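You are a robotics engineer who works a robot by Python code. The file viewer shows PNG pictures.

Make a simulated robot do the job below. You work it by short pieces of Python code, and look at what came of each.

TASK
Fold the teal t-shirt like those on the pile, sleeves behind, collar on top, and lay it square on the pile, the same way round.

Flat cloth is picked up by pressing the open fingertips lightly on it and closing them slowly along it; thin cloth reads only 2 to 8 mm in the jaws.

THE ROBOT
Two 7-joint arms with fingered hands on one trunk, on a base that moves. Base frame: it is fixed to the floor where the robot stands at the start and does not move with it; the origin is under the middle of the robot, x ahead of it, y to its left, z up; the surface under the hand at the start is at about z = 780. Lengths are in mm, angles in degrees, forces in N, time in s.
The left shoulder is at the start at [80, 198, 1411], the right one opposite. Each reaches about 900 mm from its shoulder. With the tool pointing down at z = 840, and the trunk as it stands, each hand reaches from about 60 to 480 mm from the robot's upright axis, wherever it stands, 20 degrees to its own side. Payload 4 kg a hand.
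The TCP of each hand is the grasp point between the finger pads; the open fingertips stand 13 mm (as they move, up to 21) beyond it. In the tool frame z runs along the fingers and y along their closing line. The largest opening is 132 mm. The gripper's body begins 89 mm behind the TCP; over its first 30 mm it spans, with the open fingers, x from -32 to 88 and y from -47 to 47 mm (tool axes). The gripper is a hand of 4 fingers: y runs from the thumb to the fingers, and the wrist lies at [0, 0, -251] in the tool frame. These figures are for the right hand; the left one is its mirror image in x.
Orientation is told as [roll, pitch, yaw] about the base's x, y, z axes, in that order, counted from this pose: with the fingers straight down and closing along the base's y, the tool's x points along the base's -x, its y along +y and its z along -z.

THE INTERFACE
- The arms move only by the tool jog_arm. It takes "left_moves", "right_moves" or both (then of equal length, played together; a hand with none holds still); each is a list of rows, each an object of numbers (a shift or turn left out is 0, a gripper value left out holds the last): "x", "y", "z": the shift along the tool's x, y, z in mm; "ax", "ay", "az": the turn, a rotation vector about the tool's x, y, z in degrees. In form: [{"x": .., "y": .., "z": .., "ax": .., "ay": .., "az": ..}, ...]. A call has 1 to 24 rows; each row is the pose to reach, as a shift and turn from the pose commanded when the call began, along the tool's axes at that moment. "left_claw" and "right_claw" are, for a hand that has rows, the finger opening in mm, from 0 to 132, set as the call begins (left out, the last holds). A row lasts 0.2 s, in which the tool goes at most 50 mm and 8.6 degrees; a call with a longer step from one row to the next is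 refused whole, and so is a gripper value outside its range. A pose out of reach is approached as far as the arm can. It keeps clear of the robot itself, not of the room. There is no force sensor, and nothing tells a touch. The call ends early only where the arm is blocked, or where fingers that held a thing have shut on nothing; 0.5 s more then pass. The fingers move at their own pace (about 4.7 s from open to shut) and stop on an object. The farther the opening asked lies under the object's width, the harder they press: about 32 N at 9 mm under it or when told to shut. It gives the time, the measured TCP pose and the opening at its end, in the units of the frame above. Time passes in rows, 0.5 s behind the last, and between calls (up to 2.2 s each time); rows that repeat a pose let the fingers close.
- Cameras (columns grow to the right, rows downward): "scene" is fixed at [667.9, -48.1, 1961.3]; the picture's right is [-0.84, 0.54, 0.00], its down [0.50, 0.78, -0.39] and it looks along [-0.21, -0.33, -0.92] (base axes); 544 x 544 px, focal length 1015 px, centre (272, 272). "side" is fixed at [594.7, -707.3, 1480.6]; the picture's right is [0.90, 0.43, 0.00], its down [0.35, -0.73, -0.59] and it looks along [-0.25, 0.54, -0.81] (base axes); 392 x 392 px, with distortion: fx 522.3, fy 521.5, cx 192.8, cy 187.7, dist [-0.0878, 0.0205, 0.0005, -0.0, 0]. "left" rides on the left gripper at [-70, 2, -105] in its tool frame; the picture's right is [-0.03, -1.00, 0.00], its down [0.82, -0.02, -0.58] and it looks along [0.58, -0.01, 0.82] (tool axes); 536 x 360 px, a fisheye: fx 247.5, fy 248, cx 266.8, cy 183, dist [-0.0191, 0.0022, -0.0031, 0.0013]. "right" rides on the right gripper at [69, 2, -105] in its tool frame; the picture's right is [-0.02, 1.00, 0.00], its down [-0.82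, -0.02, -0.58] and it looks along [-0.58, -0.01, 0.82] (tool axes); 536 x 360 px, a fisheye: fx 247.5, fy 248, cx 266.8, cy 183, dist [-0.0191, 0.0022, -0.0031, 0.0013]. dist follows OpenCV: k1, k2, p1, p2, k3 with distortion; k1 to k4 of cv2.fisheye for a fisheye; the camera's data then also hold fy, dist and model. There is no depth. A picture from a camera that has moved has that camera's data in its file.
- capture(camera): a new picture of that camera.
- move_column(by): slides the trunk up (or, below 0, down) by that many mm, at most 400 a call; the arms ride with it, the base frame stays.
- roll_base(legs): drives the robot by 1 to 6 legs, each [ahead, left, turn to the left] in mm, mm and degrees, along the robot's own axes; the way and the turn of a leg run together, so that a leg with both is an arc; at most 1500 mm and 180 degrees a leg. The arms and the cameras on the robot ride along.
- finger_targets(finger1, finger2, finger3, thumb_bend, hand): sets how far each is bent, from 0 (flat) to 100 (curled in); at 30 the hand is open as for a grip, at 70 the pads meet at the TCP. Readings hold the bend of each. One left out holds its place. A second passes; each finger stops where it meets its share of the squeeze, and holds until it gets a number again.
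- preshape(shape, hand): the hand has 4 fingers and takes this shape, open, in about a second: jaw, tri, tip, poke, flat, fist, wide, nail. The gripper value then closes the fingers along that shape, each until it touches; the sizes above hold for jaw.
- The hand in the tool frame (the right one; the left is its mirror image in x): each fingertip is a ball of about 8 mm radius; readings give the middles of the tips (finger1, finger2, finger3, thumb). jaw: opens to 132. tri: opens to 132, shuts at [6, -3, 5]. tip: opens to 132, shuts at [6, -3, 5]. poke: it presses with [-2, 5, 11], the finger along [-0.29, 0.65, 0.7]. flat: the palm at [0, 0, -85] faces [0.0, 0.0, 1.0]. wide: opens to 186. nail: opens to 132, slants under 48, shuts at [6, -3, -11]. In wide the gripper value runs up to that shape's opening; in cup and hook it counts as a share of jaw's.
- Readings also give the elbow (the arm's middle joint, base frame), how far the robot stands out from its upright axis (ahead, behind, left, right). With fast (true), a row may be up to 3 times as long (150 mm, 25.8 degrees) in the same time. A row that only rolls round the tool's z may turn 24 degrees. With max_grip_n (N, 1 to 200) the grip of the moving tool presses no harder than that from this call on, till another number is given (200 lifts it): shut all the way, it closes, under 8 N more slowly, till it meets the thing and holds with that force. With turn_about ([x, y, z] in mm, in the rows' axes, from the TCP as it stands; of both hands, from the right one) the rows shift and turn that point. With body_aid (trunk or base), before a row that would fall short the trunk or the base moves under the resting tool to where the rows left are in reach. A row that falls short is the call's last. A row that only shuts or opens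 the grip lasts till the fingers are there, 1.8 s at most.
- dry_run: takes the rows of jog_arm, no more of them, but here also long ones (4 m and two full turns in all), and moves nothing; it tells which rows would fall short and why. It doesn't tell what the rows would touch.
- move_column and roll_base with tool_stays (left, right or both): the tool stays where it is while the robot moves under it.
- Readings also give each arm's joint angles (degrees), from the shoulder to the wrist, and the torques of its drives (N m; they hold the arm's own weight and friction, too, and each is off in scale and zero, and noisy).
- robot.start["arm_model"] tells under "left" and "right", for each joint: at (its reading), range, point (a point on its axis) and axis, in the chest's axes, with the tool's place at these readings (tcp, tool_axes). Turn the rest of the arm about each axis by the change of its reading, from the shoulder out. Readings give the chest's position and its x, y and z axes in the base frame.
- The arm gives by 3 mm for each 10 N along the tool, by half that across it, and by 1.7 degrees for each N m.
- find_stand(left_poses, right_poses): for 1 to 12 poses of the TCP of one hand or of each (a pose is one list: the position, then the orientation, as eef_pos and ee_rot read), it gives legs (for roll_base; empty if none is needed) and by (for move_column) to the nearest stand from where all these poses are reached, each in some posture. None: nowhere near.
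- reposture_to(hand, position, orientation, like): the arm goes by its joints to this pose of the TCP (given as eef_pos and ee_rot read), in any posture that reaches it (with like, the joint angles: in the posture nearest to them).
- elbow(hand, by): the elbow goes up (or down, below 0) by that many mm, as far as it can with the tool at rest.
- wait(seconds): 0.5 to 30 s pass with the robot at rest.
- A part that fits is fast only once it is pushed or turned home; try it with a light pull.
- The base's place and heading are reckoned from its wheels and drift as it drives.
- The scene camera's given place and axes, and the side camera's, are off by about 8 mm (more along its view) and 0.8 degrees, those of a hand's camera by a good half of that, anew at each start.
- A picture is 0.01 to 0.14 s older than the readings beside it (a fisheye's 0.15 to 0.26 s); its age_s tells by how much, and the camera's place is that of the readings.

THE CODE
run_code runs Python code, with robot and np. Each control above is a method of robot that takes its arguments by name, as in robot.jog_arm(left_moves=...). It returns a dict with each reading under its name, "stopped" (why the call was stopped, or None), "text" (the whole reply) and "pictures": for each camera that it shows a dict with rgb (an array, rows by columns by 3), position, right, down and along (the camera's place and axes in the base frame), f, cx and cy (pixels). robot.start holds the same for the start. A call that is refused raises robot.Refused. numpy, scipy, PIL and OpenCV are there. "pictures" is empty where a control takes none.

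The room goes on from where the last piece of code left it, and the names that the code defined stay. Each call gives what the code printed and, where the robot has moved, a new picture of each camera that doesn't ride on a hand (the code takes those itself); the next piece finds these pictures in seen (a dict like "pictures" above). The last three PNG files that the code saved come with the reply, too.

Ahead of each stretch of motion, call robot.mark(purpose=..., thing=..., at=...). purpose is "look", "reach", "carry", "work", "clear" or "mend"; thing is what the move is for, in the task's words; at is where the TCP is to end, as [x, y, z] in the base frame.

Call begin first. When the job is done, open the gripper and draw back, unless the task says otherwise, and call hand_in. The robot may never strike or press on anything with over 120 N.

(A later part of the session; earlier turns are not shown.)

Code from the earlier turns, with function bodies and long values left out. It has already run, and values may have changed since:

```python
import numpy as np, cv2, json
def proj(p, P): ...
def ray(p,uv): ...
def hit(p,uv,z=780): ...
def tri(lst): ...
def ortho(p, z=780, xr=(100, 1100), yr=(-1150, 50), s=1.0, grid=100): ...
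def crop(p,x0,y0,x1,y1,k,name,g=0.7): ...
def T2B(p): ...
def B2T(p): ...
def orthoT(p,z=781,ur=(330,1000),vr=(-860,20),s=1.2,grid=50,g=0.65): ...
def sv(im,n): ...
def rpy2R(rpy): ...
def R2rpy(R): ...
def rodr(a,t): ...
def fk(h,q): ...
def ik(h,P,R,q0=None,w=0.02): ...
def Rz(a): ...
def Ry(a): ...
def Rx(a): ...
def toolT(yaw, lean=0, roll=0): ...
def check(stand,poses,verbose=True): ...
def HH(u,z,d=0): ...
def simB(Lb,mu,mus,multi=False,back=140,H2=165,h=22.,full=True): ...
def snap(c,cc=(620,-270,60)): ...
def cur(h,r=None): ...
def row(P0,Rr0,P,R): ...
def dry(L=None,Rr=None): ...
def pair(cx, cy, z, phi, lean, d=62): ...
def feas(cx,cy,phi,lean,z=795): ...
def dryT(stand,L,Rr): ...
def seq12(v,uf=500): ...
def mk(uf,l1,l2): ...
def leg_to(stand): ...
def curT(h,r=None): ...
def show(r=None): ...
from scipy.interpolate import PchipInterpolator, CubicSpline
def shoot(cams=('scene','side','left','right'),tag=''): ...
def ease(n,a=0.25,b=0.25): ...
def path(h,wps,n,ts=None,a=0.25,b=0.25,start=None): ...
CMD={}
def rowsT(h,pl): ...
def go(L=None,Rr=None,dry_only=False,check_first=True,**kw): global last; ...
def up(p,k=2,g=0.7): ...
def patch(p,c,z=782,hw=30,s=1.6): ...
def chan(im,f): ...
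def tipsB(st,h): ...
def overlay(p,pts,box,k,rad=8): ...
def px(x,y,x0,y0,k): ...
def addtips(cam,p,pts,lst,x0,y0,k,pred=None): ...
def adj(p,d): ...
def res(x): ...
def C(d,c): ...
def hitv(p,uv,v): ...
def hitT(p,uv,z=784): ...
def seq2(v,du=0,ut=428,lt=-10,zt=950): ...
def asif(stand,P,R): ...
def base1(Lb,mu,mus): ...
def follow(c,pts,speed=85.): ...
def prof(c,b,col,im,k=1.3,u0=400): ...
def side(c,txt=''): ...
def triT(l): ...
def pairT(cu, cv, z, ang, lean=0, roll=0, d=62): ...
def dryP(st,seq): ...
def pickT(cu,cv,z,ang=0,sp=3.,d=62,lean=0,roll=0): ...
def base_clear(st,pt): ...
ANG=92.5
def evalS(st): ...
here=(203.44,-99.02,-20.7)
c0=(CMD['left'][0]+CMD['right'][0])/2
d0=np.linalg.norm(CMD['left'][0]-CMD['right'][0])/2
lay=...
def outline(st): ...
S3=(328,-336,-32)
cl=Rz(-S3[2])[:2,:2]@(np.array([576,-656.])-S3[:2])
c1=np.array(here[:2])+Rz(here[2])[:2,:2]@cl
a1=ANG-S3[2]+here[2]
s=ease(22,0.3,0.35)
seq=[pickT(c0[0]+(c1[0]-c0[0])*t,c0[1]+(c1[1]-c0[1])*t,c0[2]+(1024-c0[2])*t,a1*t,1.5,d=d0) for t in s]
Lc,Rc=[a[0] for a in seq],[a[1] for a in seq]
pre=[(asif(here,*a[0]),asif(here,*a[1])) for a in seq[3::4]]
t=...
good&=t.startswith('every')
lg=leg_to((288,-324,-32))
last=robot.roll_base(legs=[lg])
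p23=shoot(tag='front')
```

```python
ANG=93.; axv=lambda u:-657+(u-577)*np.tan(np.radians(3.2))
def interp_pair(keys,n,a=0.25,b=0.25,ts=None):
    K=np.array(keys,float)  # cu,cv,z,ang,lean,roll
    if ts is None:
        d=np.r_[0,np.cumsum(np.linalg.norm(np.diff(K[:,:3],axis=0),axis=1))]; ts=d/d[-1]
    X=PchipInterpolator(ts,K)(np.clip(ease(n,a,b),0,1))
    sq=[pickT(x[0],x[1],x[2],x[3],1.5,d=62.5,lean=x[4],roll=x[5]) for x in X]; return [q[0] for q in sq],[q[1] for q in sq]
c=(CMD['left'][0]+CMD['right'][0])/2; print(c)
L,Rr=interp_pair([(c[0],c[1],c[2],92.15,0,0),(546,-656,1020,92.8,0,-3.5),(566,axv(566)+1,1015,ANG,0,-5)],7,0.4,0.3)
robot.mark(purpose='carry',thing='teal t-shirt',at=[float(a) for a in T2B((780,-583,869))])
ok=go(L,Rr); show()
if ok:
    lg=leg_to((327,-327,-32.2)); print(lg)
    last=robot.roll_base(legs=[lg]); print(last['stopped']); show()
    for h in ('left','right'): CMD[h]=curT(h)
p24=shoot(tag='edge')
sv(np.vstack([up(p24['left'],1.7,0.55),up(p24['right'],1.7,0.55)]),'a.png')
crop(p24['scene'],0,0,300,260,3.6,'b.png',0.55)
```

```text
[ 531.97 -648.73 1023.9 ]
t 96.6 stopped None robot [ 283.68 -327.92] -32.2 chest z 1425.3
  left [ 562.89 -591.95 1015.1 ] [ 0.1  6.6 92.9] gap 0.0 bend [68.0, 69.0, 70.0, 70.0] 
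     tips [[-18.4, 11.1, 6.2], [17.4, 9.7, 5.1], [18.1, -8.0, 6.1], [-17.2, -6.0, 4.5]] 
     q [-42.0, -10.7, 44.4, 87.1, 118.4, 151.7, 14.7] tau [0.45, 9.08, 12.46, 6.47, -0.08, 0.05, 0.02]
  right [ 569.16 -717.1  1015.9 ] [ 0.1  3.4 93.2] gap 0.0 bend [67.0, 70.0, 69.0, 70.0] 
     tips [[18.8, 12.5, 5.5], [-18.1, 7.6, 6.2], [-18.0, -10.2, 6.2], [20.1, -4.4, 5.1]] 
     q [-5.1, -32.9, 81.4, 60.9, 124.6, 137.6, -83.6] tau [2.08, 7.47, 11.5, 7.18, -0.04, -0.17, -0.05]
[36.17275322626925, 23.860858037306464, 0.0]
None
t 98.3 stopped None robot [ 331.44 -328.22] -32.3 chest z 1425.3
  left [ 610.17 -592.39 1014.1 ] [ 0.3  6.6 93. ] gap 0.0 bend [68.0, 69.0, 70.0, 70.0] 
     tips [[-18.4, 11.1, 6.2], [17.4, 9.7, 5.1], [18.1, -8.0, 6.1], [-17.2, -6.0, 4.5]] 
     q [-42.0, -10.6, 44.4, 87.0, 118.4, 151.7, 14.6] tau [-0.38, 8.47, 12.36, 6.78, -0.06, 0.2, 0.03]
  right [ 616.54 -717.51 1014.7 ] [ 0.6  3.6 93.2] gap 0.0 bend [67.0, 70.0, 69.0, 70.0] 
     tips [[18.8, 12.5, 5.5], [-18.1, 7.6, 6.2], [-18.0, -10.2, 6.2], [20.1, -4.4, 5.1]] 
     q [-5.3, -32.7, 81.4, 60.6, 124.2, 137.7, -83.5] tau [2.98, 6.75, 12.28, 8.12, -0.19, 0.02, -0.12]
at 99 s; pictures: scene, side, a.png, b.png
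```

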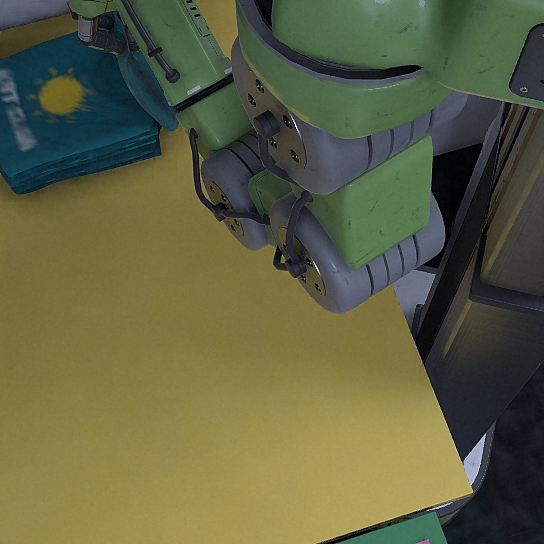

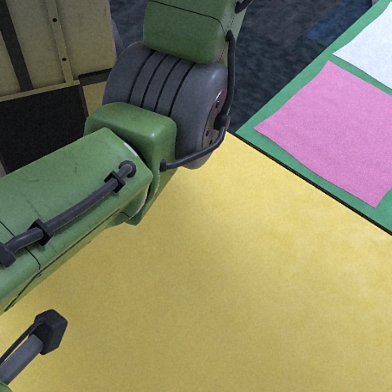

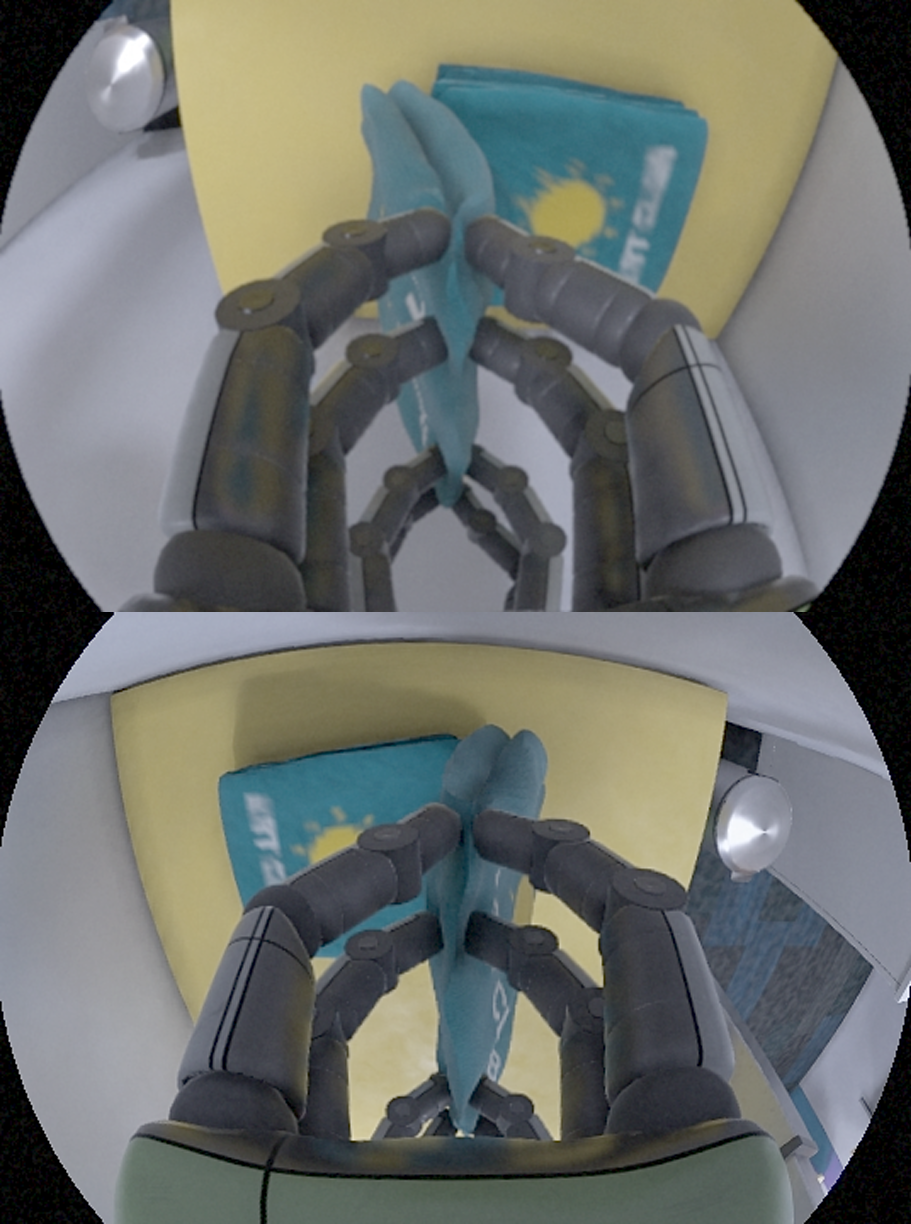

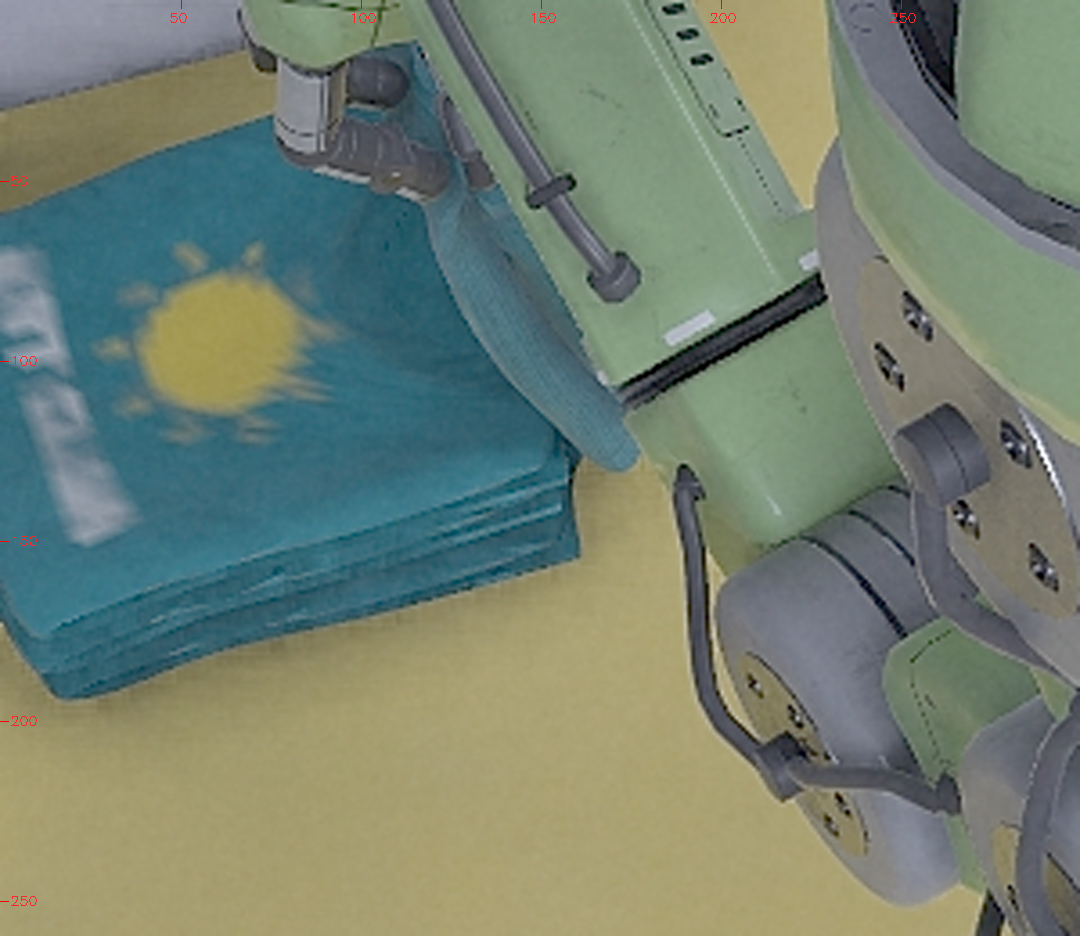

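```python
c=(CMD['left'][0]+CMD['right'][0])/2; print(c)
L,Rr=interp_pair([(c[0],c[1],c[2],93.1,0,-5),(660,axv(660),978,ANG,2,-5),(712,axv(712),928,ANG,5,-5)],11,0.25,0.25)
ok=go(L,Rr); show()
p25=shoot(tag='mid3')
sv(np.vstack([up(p25['left'],1.7,0.55),up(p25['right'],1.7,0.55)]),'a.png')
crop(p25['scene'],0,0,300,260,3.6,'b.png',0.55)
sv(np.hstack([orthoT(C(p25,h),z=845,ur=(510,840),vr=(-800,-510),s=1.9) for h in ('left','right','scene')]),'c.png')
```

```text
[ 613.35 -654.95 1014.4 ]
t 101.9 stopped None robot [ 331.25 -328.28] -32.3 chest z 1425.3
  left [ 705.73 -586.48  928.9 ] [ 4.8  6.3 93. ] gap 0.0 bend [68.0, 69.0, 70.0, 70.0] 
     tips [[-18.4, 11.1, 6.2], [17.4, 9.7, 5.1], [18.1, -8.0, 6.1], [-17.2, -6.0, 4.5]] 
     q [-25.8, 1.4, 26.3, 79.1, 140.5, 129.9, 15.7] tau [0.93, 11.32, 11.65, 6.56, 0.12, 0.12, -0.01]
  right [ 711.71 -711.71  929.8 ] [ 4.9  3.2 92.9] gap 0.0 bend [67.0, 70.0, 69.0, 70.0] 
     tips [[18.8, 12.5, 5.5], [-18.1, 7.6, 6.2], [-18.0, -10.2, 6.2], [20.1, -4.4, 5.1]] 
     q [-12.5, 0.7, 53.0, 41.9, 132.7, 122.5, -65.5] tau [1.81, 12.46, 11.96, 8.06, -0.06, -0.13, -0.03]
at 103 s; pictures: scene, side, a.png, b.png, c.png
```

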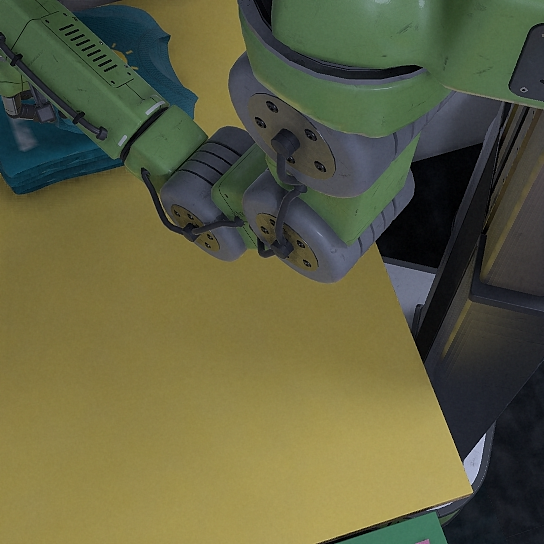

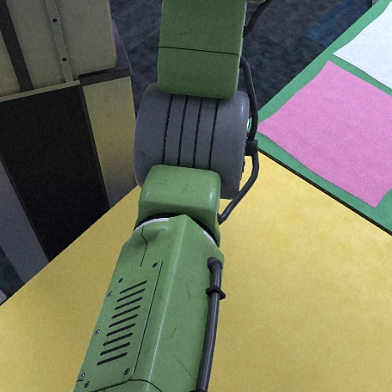

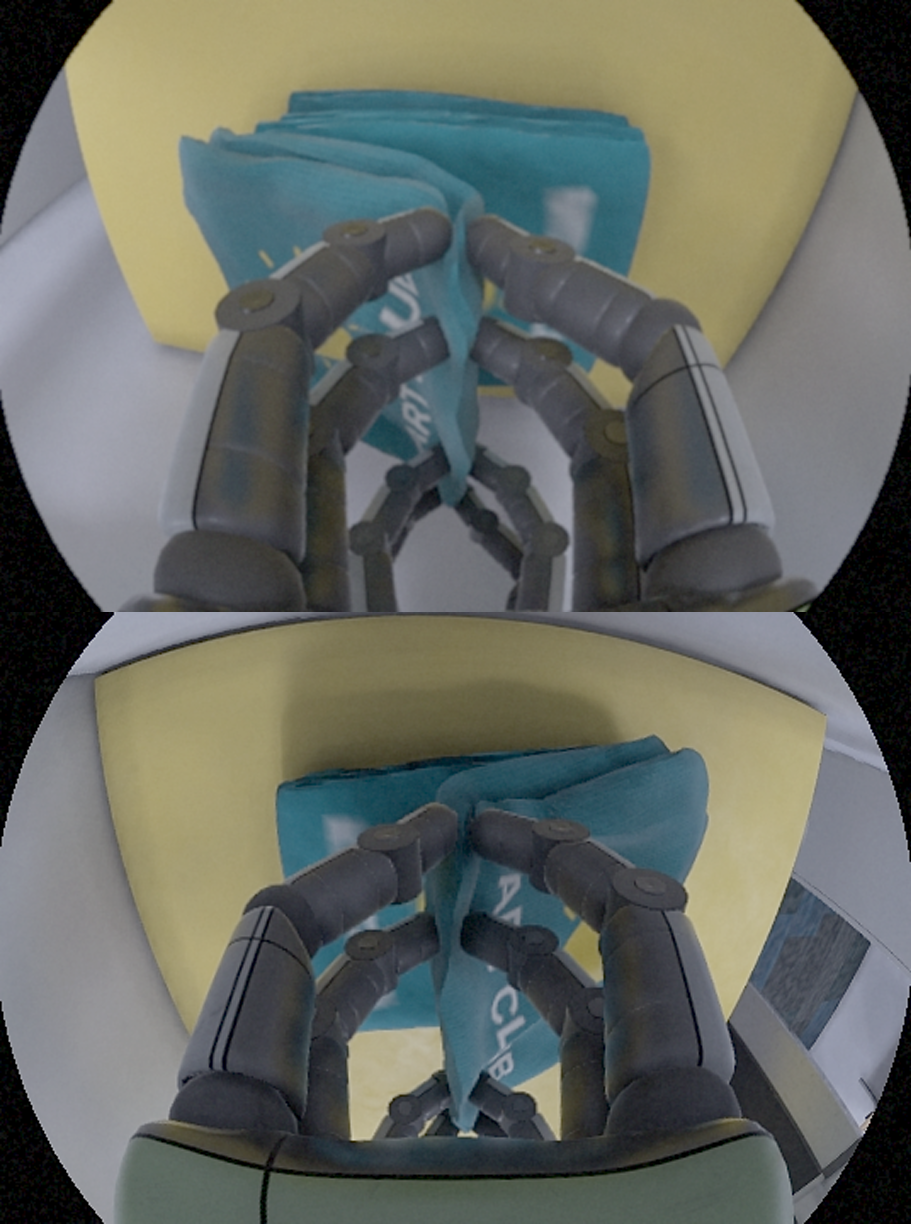

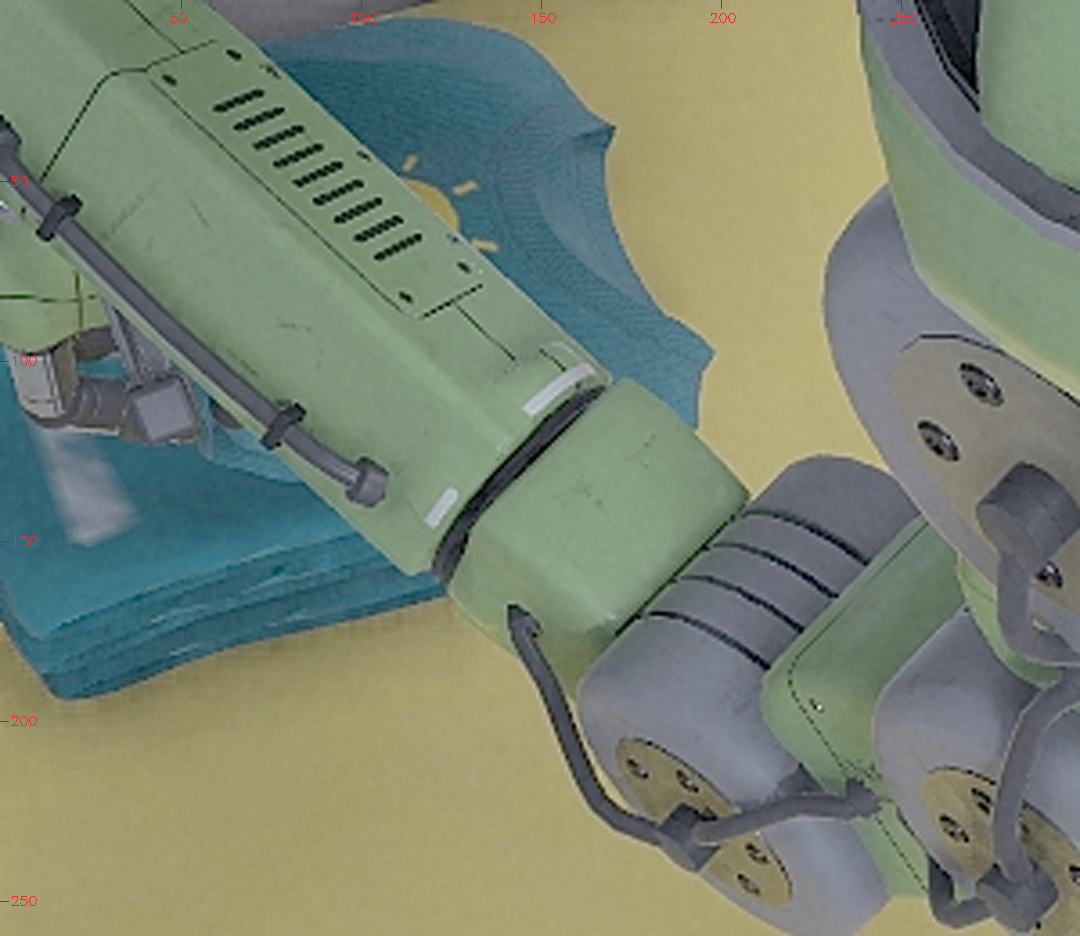

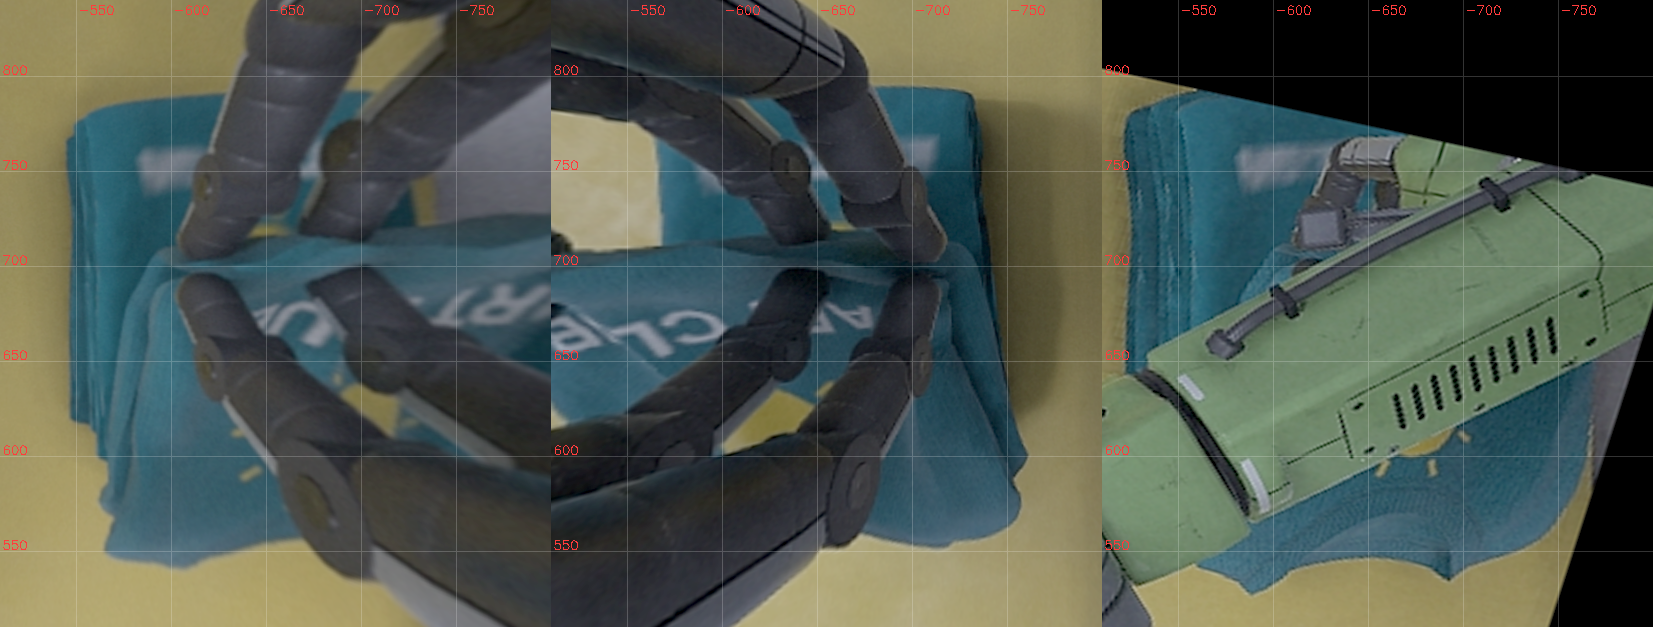

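```python
for h in ('left','right'):
    p,R=curT(h); CMD[h]=(p-[0,0.3,0.7],R)
c=(CMD['left'][0]+CMD['right'][0])/2; print(c)
L,Rr=interp_pair([(c[0],c[1],c[2],93,5,-5),(750,axv(750)+1,892,ANG,8,-5),(781,axv(781)+1,870,ANG,10,-5)],10,0.25,0.45)
ok=go(L,Rr); show()
p26=shoot(tag='lay3')
sv(np.vstack([up(p26['left'],1.7,0.55),up(p26['right'],1.7,0.55)]),'a.png')
crop(p26['scene'],0,0,300,260,3.6,'b.png',0.55)
sv(np.hstack([orthoT(C(p26,h),z=850,ur=(510,840),vr=(-800,-510),s=1.9) for h in ('left','right','scene')]),'c.png')
```

```text
[ 708.72 -649.39  928.65]
t 106.3 stopped None robot [ 331.25 -328.28] -32.3 chest z 1425.4
  left [ 776.93 -581.94  871.2 ] [10.5  6.  93.6] gap 0.0 bend [68.0, 69.0, 70.0, 70.0] 
     tips [[-18.4, 11.1, 6.2], [17.4, 9.7, 5.1], [18.1, -8.0, 6.1], [-17.2, -6.0, 4.5]] 
     q [-15.6, 16.0, 15.2, 61.7, 153.2, 116.2, 12.8] tau [0.67, 13.62, 11.63, 6.07, 0.1, 0.07, 0.01]
  right [ 784.68 -706.39  870.6 ] [10.1  2.8 92.7] gap 0.0 bend [67.0, 70.0, 69.0, 70.0] 
     tips [[18.8, 12.5, 5.5], [-18.1, 7.6, 6.2], [-18.0, -10.2, 6.2], [20.1, -4.4, 5.1]] 
     q [-16.2, 41.4, 13.4, 20.4, 142.9, 100.9, -48.5] tau [1.94, 17.86, 11.53, 6.88, 0.0, -0.19, -0.06]
at 107 s; pictures: scene, side, a.png, b.png, c.png
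```

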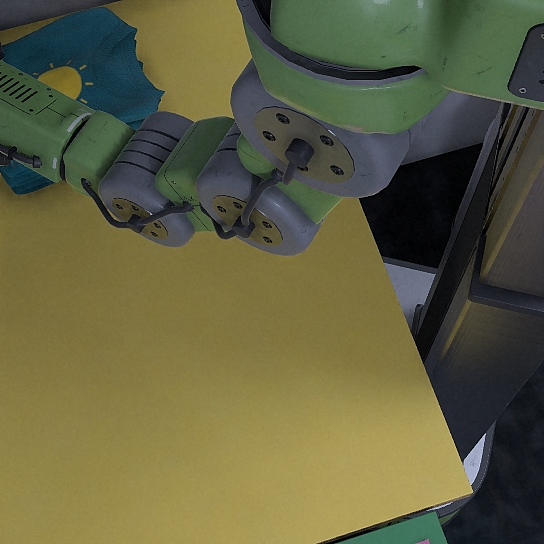

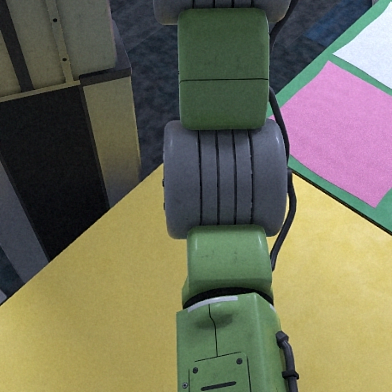

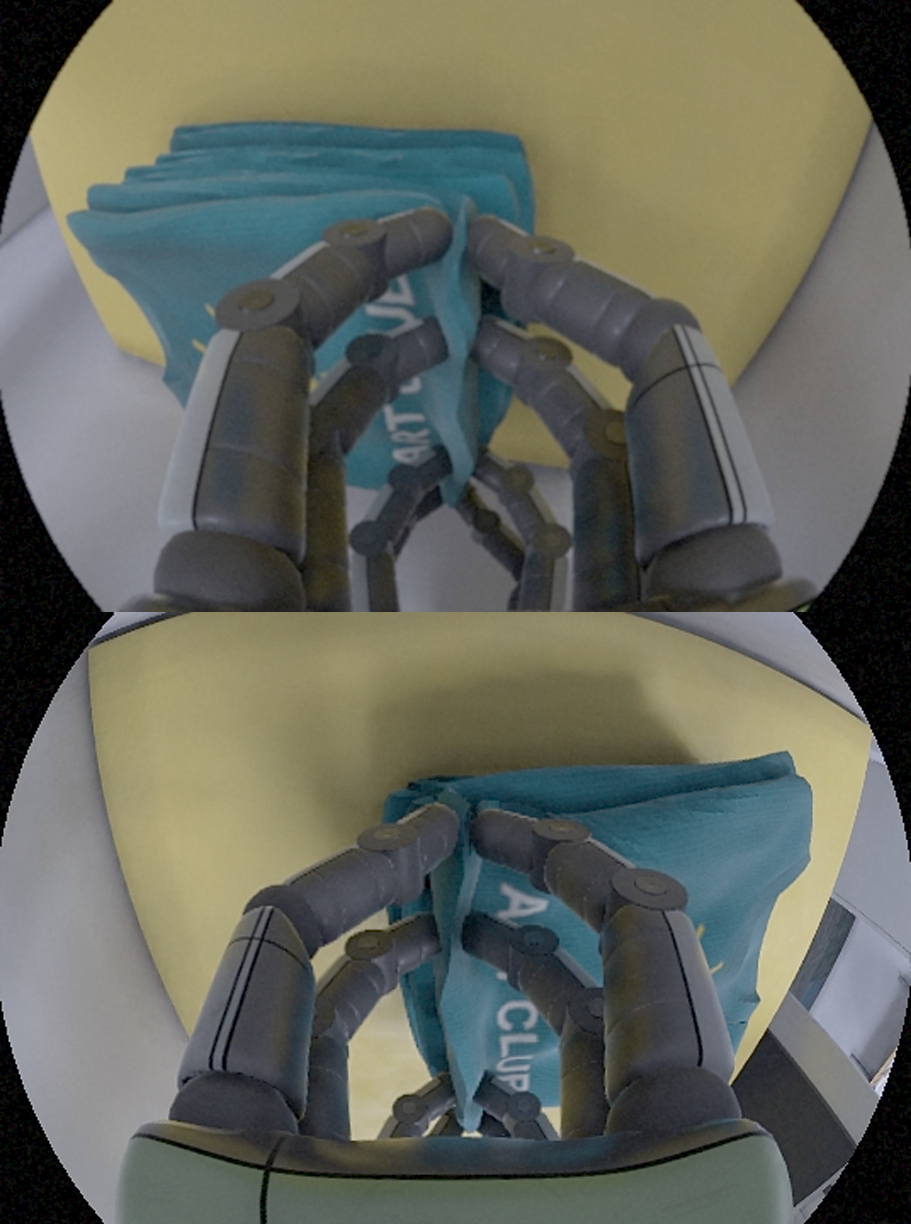

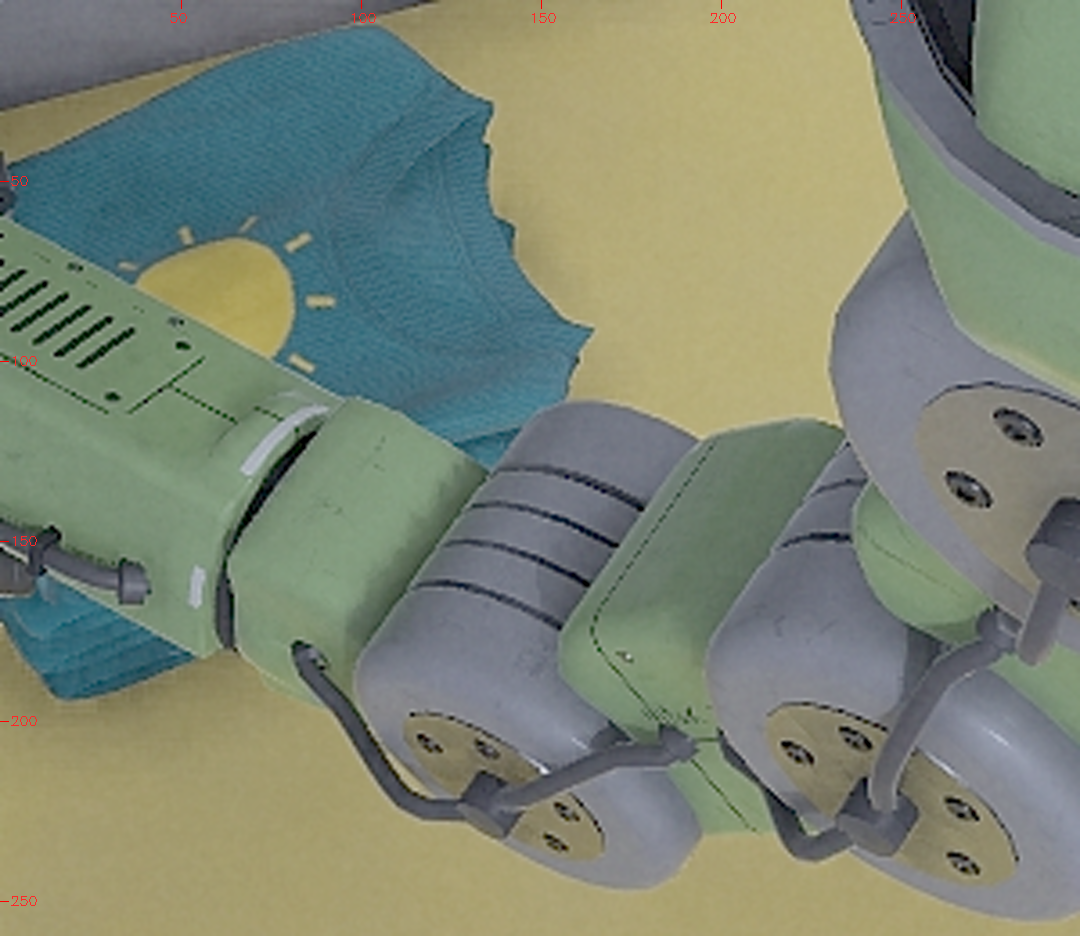

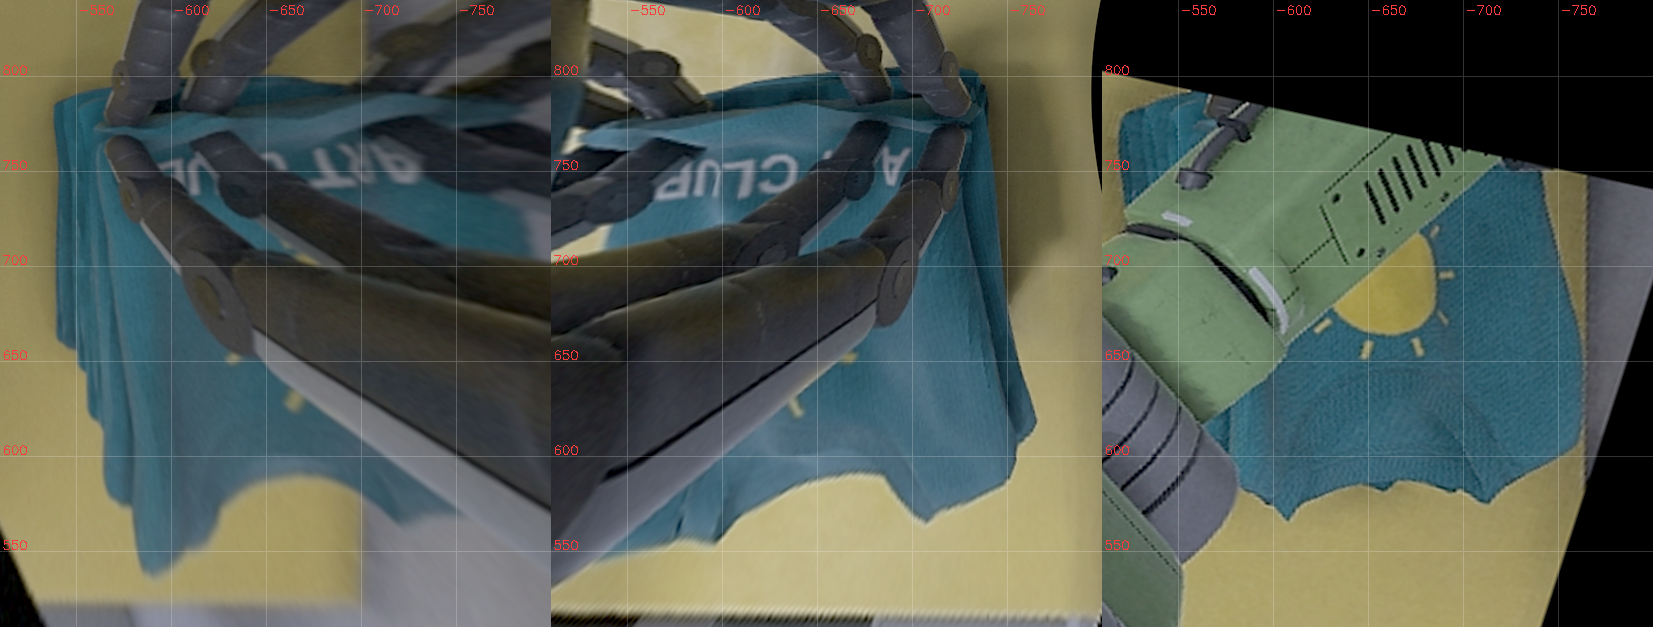

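```python
ps=C(p26,'scene'); pr=C(p26,'right'); pl=C(p26,'left')
print('R shoulder',triT([(ps,(104,7)),(pr,(475,100.6))]),'R tip',triT([(ps,(136.5,28.5)),(pr,(476,146))]),'L tip',triT([(ps,(164.5,91)),(pl,(63.5,160))]))
print('hem R',hitT(pr,(464,82.4),832),'hem L',hitT(pl,(53,110),832),'sh L',hitT(pl,(40,126.5),845))
c=(CMD['left'][0]+CMD['right'][0])/2
robot.mark(purpose='clear',thing='teal t-shirt',at=[float(a) for a in T2B((780,-575,925))])
L,Rr=interp_pair([(c[0],c[1],c[2],ANG,10,-5),(793,c[1]+1,873,ANG,7,-5),(798,c[1]+1.5,884,ANG,4,-5),(790,c[1]+3,922,ANG,0,-5)],11,0.2,0.2,ts=[0,0.4,0.7,1])
ok=go(L,Rr,left_claw=42,right_claw=42); show()
p27=shoot(tag='rel3')
sv(np.vstack([up(p27['left'],1.7,0.55),up(p27['right'],1.7,0.55)]),'a.png')
crop(p27['scene'],0,0,300,260,3.6,'b.png',0.55)
sv(np.hstack([orthoT(C(p27,h),z=850,ur=(510,840),vr=(-800,-510),s=1.9) for h in ('left','right','scene')]),'c.png')
```

```text
R shoulder (array([ 607.42, -752.56,  859.41]), array([0.8, 0.8])) R tip (array([ 575.26, -708.82,  855.16]), array([0.4, 0.4])) L tip (array([ 566.68, -616.92,  846.96]), array([6.3, 6.3]))
hem R [ 590.49 -764.52  832.  ] hem L [ 551.42 -575.89  832.  ] sh L [ 533.22 -587.94  845.  ]
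t 109.2 stopped None robot [ 331.25 -328.28] -32.3 chest z 1425.3
  left [ 785.96 -578.94  922.8 ] [ 0.7  6.4 92.9] gap 43.3 bend [57.0, 57.0, 57.0, 57.0] 
     tips [[-18.1, 30.3, 5.1], [18.2, 29.6, 4.8], [18.1, -30.1, 5.3], [-18.4, -29.2, 5.8]] 
     q [-18.5, 8.1, 23.3, 72.6, 141.7, 123.1, 11.8] tau [0.86, 12.73, 11.86, 6.6, 0.04, 0.05, -0.1]
  right [ 793.61 -703.41  921.8 ] [ 0.4  3.6 92.9] gap 41.9 bend [57.0, 57.0, 57.0, 58.0] 
     tips [[18.0, 30.0, 5.1], [-17.5, 28.5, 4.8], [-17.9, -29.0, 5.1], [19.4, -29.1, 5.0]] 
     q [-15.7, 19.9, 35.1, 36.7, 140.6, 110.6, -55.3] tau [2.53, 15.28, 12.74, 7.56, -0.18, 0.04, -0.08]
at 109 s; pictures: scene, side, a.png, b.png, c.png
```

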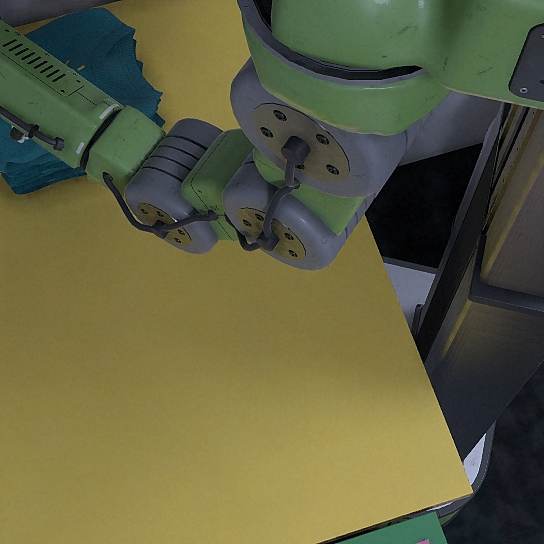

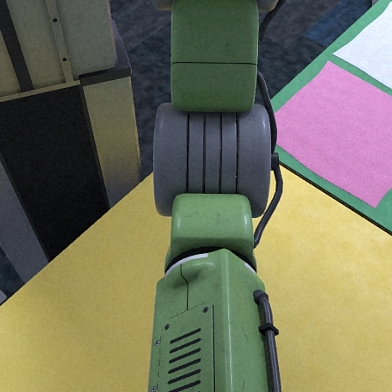

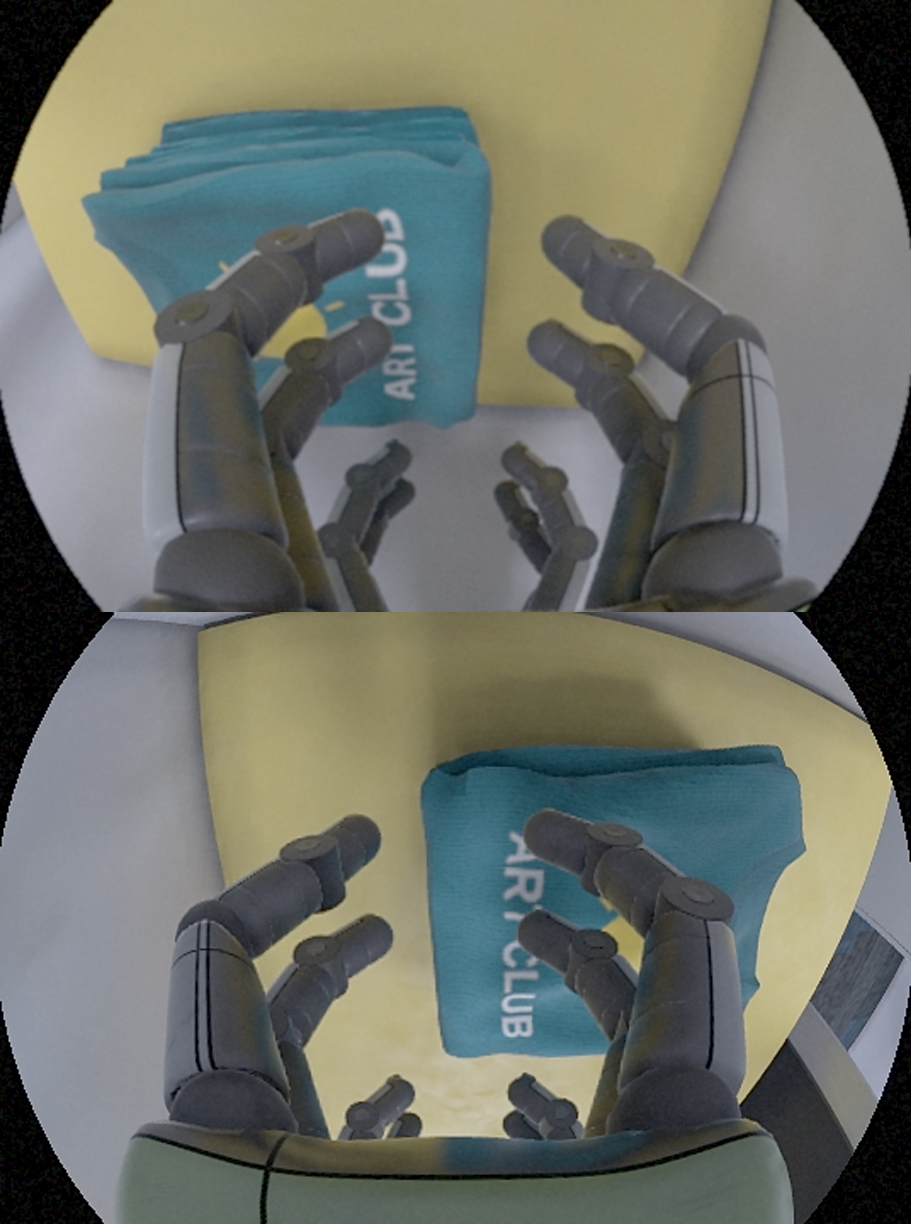

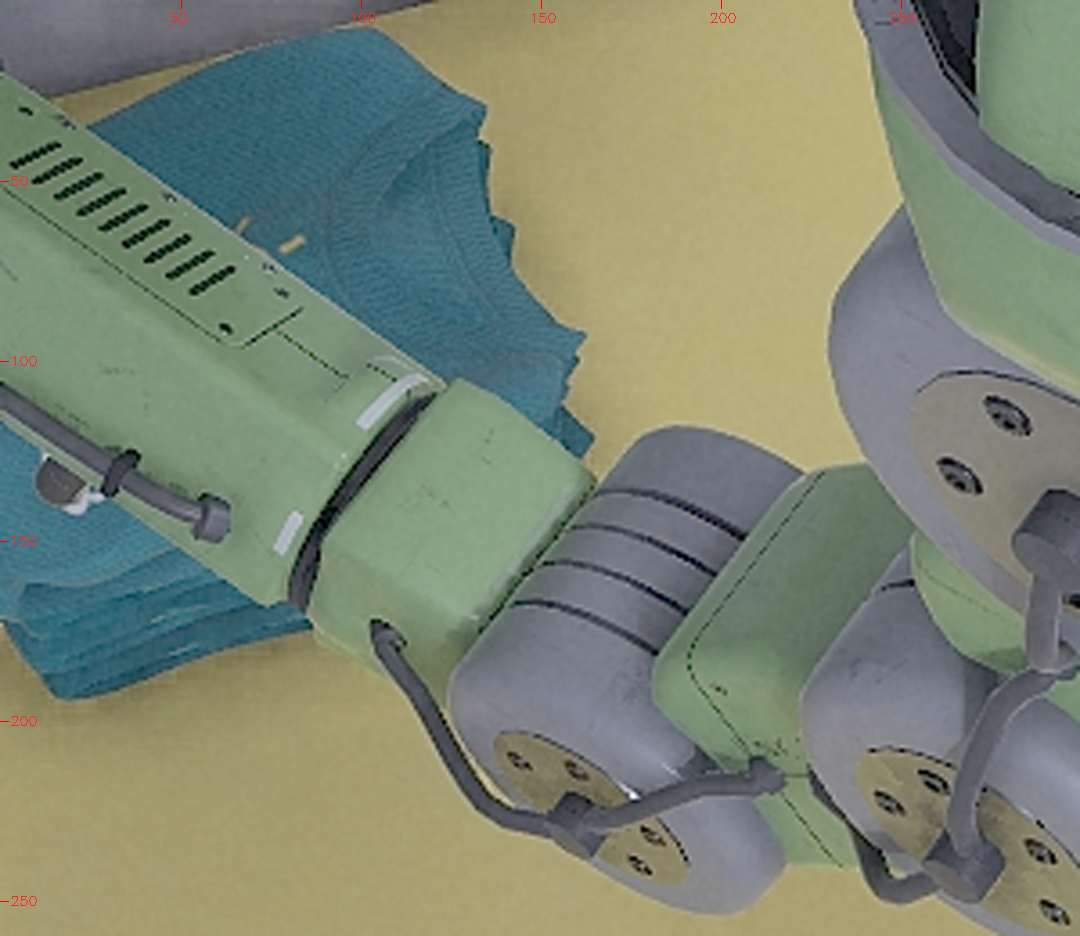

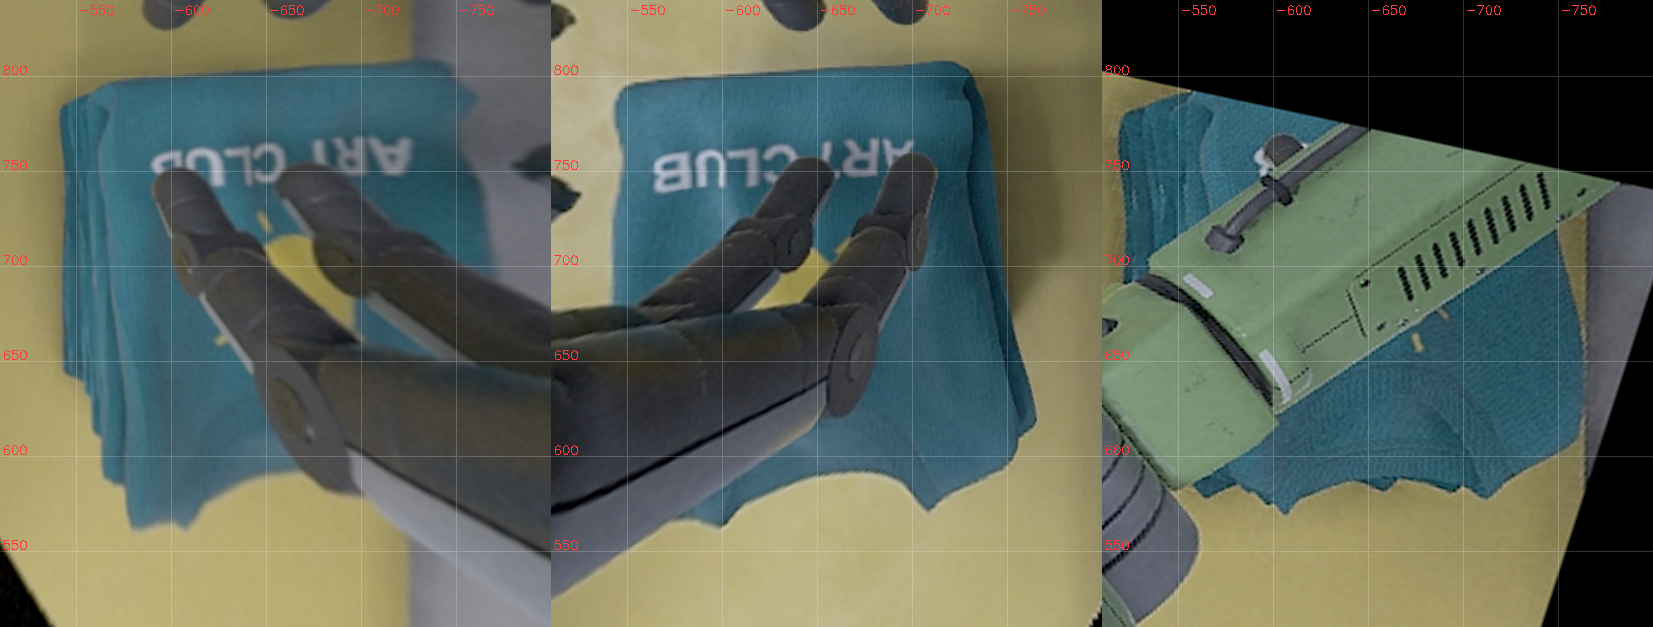

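```python
robot.mark(purpose='clear',thing='teal t-shirt',at=[float(a) for a in T2B((720,-230,1000))])
L=path('left',[((765,-500,975),toolT(85,0,-3)),((720,-230,1000),toolT(70))],16,a=0.3,b=0.35)
Rr=path('right',[((745,-680,975),toolT(92,0,-3)),((650,-650,1025),toolT(90))],16,a=0.3,b=0.35)
ok=go(L,Rr,left_claw=132,right_claw=132); show()
p28=shoot(tag='final')
sv(np.vstack([up(p28['left'],1.7,0.55),up(p28['right'],1.7,0.55)]),'a.png')
crop(p28['scene'],0,0,200,210,5,'b.png',0.55)
def outl(im,z,s=2.2,ur=840,vr=-510):
    o=np.array([(595,-563),(574,-608),(587,-655),(580,-711),(603,-747),(700,-740),(797,-727),(795,-650),(787,-556),(700,-561)],float)
    cv2.polylines(im,[np.c_[(vr-o[:,1])*s,(ur-o[:,0])*s].astype(np.int32)],True,(255,0,0),1); return im
sv(np.hstack([outl(orthoT(C(p28,h),z=855,ur=(530,840),vr=(-800,-510),s=2.2),855) for h in ('right','scene')]),'c.png')
```

```text
DRY: left hand would fall short: row 12, 13, 14, 15, 16 (row 12: the arm would meet the robot's body; short by 22.0 mm and 1.0 degrees; no clear posture reaches the last pose from here; it does with the base 0.0 mm ahead and 100.0 to the left; it does with the tool turned by [-30.0, -5.0, 0.0] degrees about the base axes; with body_aid the robot looks for a place from which the rows are in reach)
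left fingertips at the last pose, as now bent (base frame): [[623.0, -374.0, 997.0], [602.0, -404.0, 997.0], [652.0, -438.0, 997.0], [671.0, -408.0, 997.0]]
right fingertips at the last pose, as now bent (base frame): [[429.0, -804.0, 1020.0], [439.0, -769.0, 1020.0], [495.0, -784.0, 1020.0], [486.0, -820.0, 1020.0]]
t 109.2 stopped None robot [ 331.25 -328.28] -32.3 chest z 1425.3
  left [ 785.96 -578.94  922.8 ] [ 0.7  6.4 92.9] gap 43.3 bend [57.0, 57.0, 57.0, 57.0] 
     tips [[-18.1, 30.3, 5.1], [18.2, 29.6, 4.8], [18.1, -30.1, 5.3], [-18.4, -29.2, 5.8]] 
     q [-18.5, 8.1, 23.3, 72.6, 141.7, 123.1, 11.8] tau [0.86, 12.73, 11.86, 6.6, 0.04, 0.05, -0.1]
  right [ 793.61 -703.41  921.8 ] [ 0.4  3.6 92.9] gap 41.9 bend [57.0, 57.0, 57.0, 58.0] 
     tips [[18.0, 30.0, 5.1], [-17.5, 28.5, 4.8], [-17.9, -29.0, 5.1], [19.4, -29.1, 5.0]] 
     q [-15.7, 19.9, 35.1, 36.7, 140.6, 110.6, -55.3] tau [2.53, 15.28, 12.74, 7.56, -0.18, 0.04, -0.08]
at 109 s; pictures: scene, side, a.png, b.png, c.png
```

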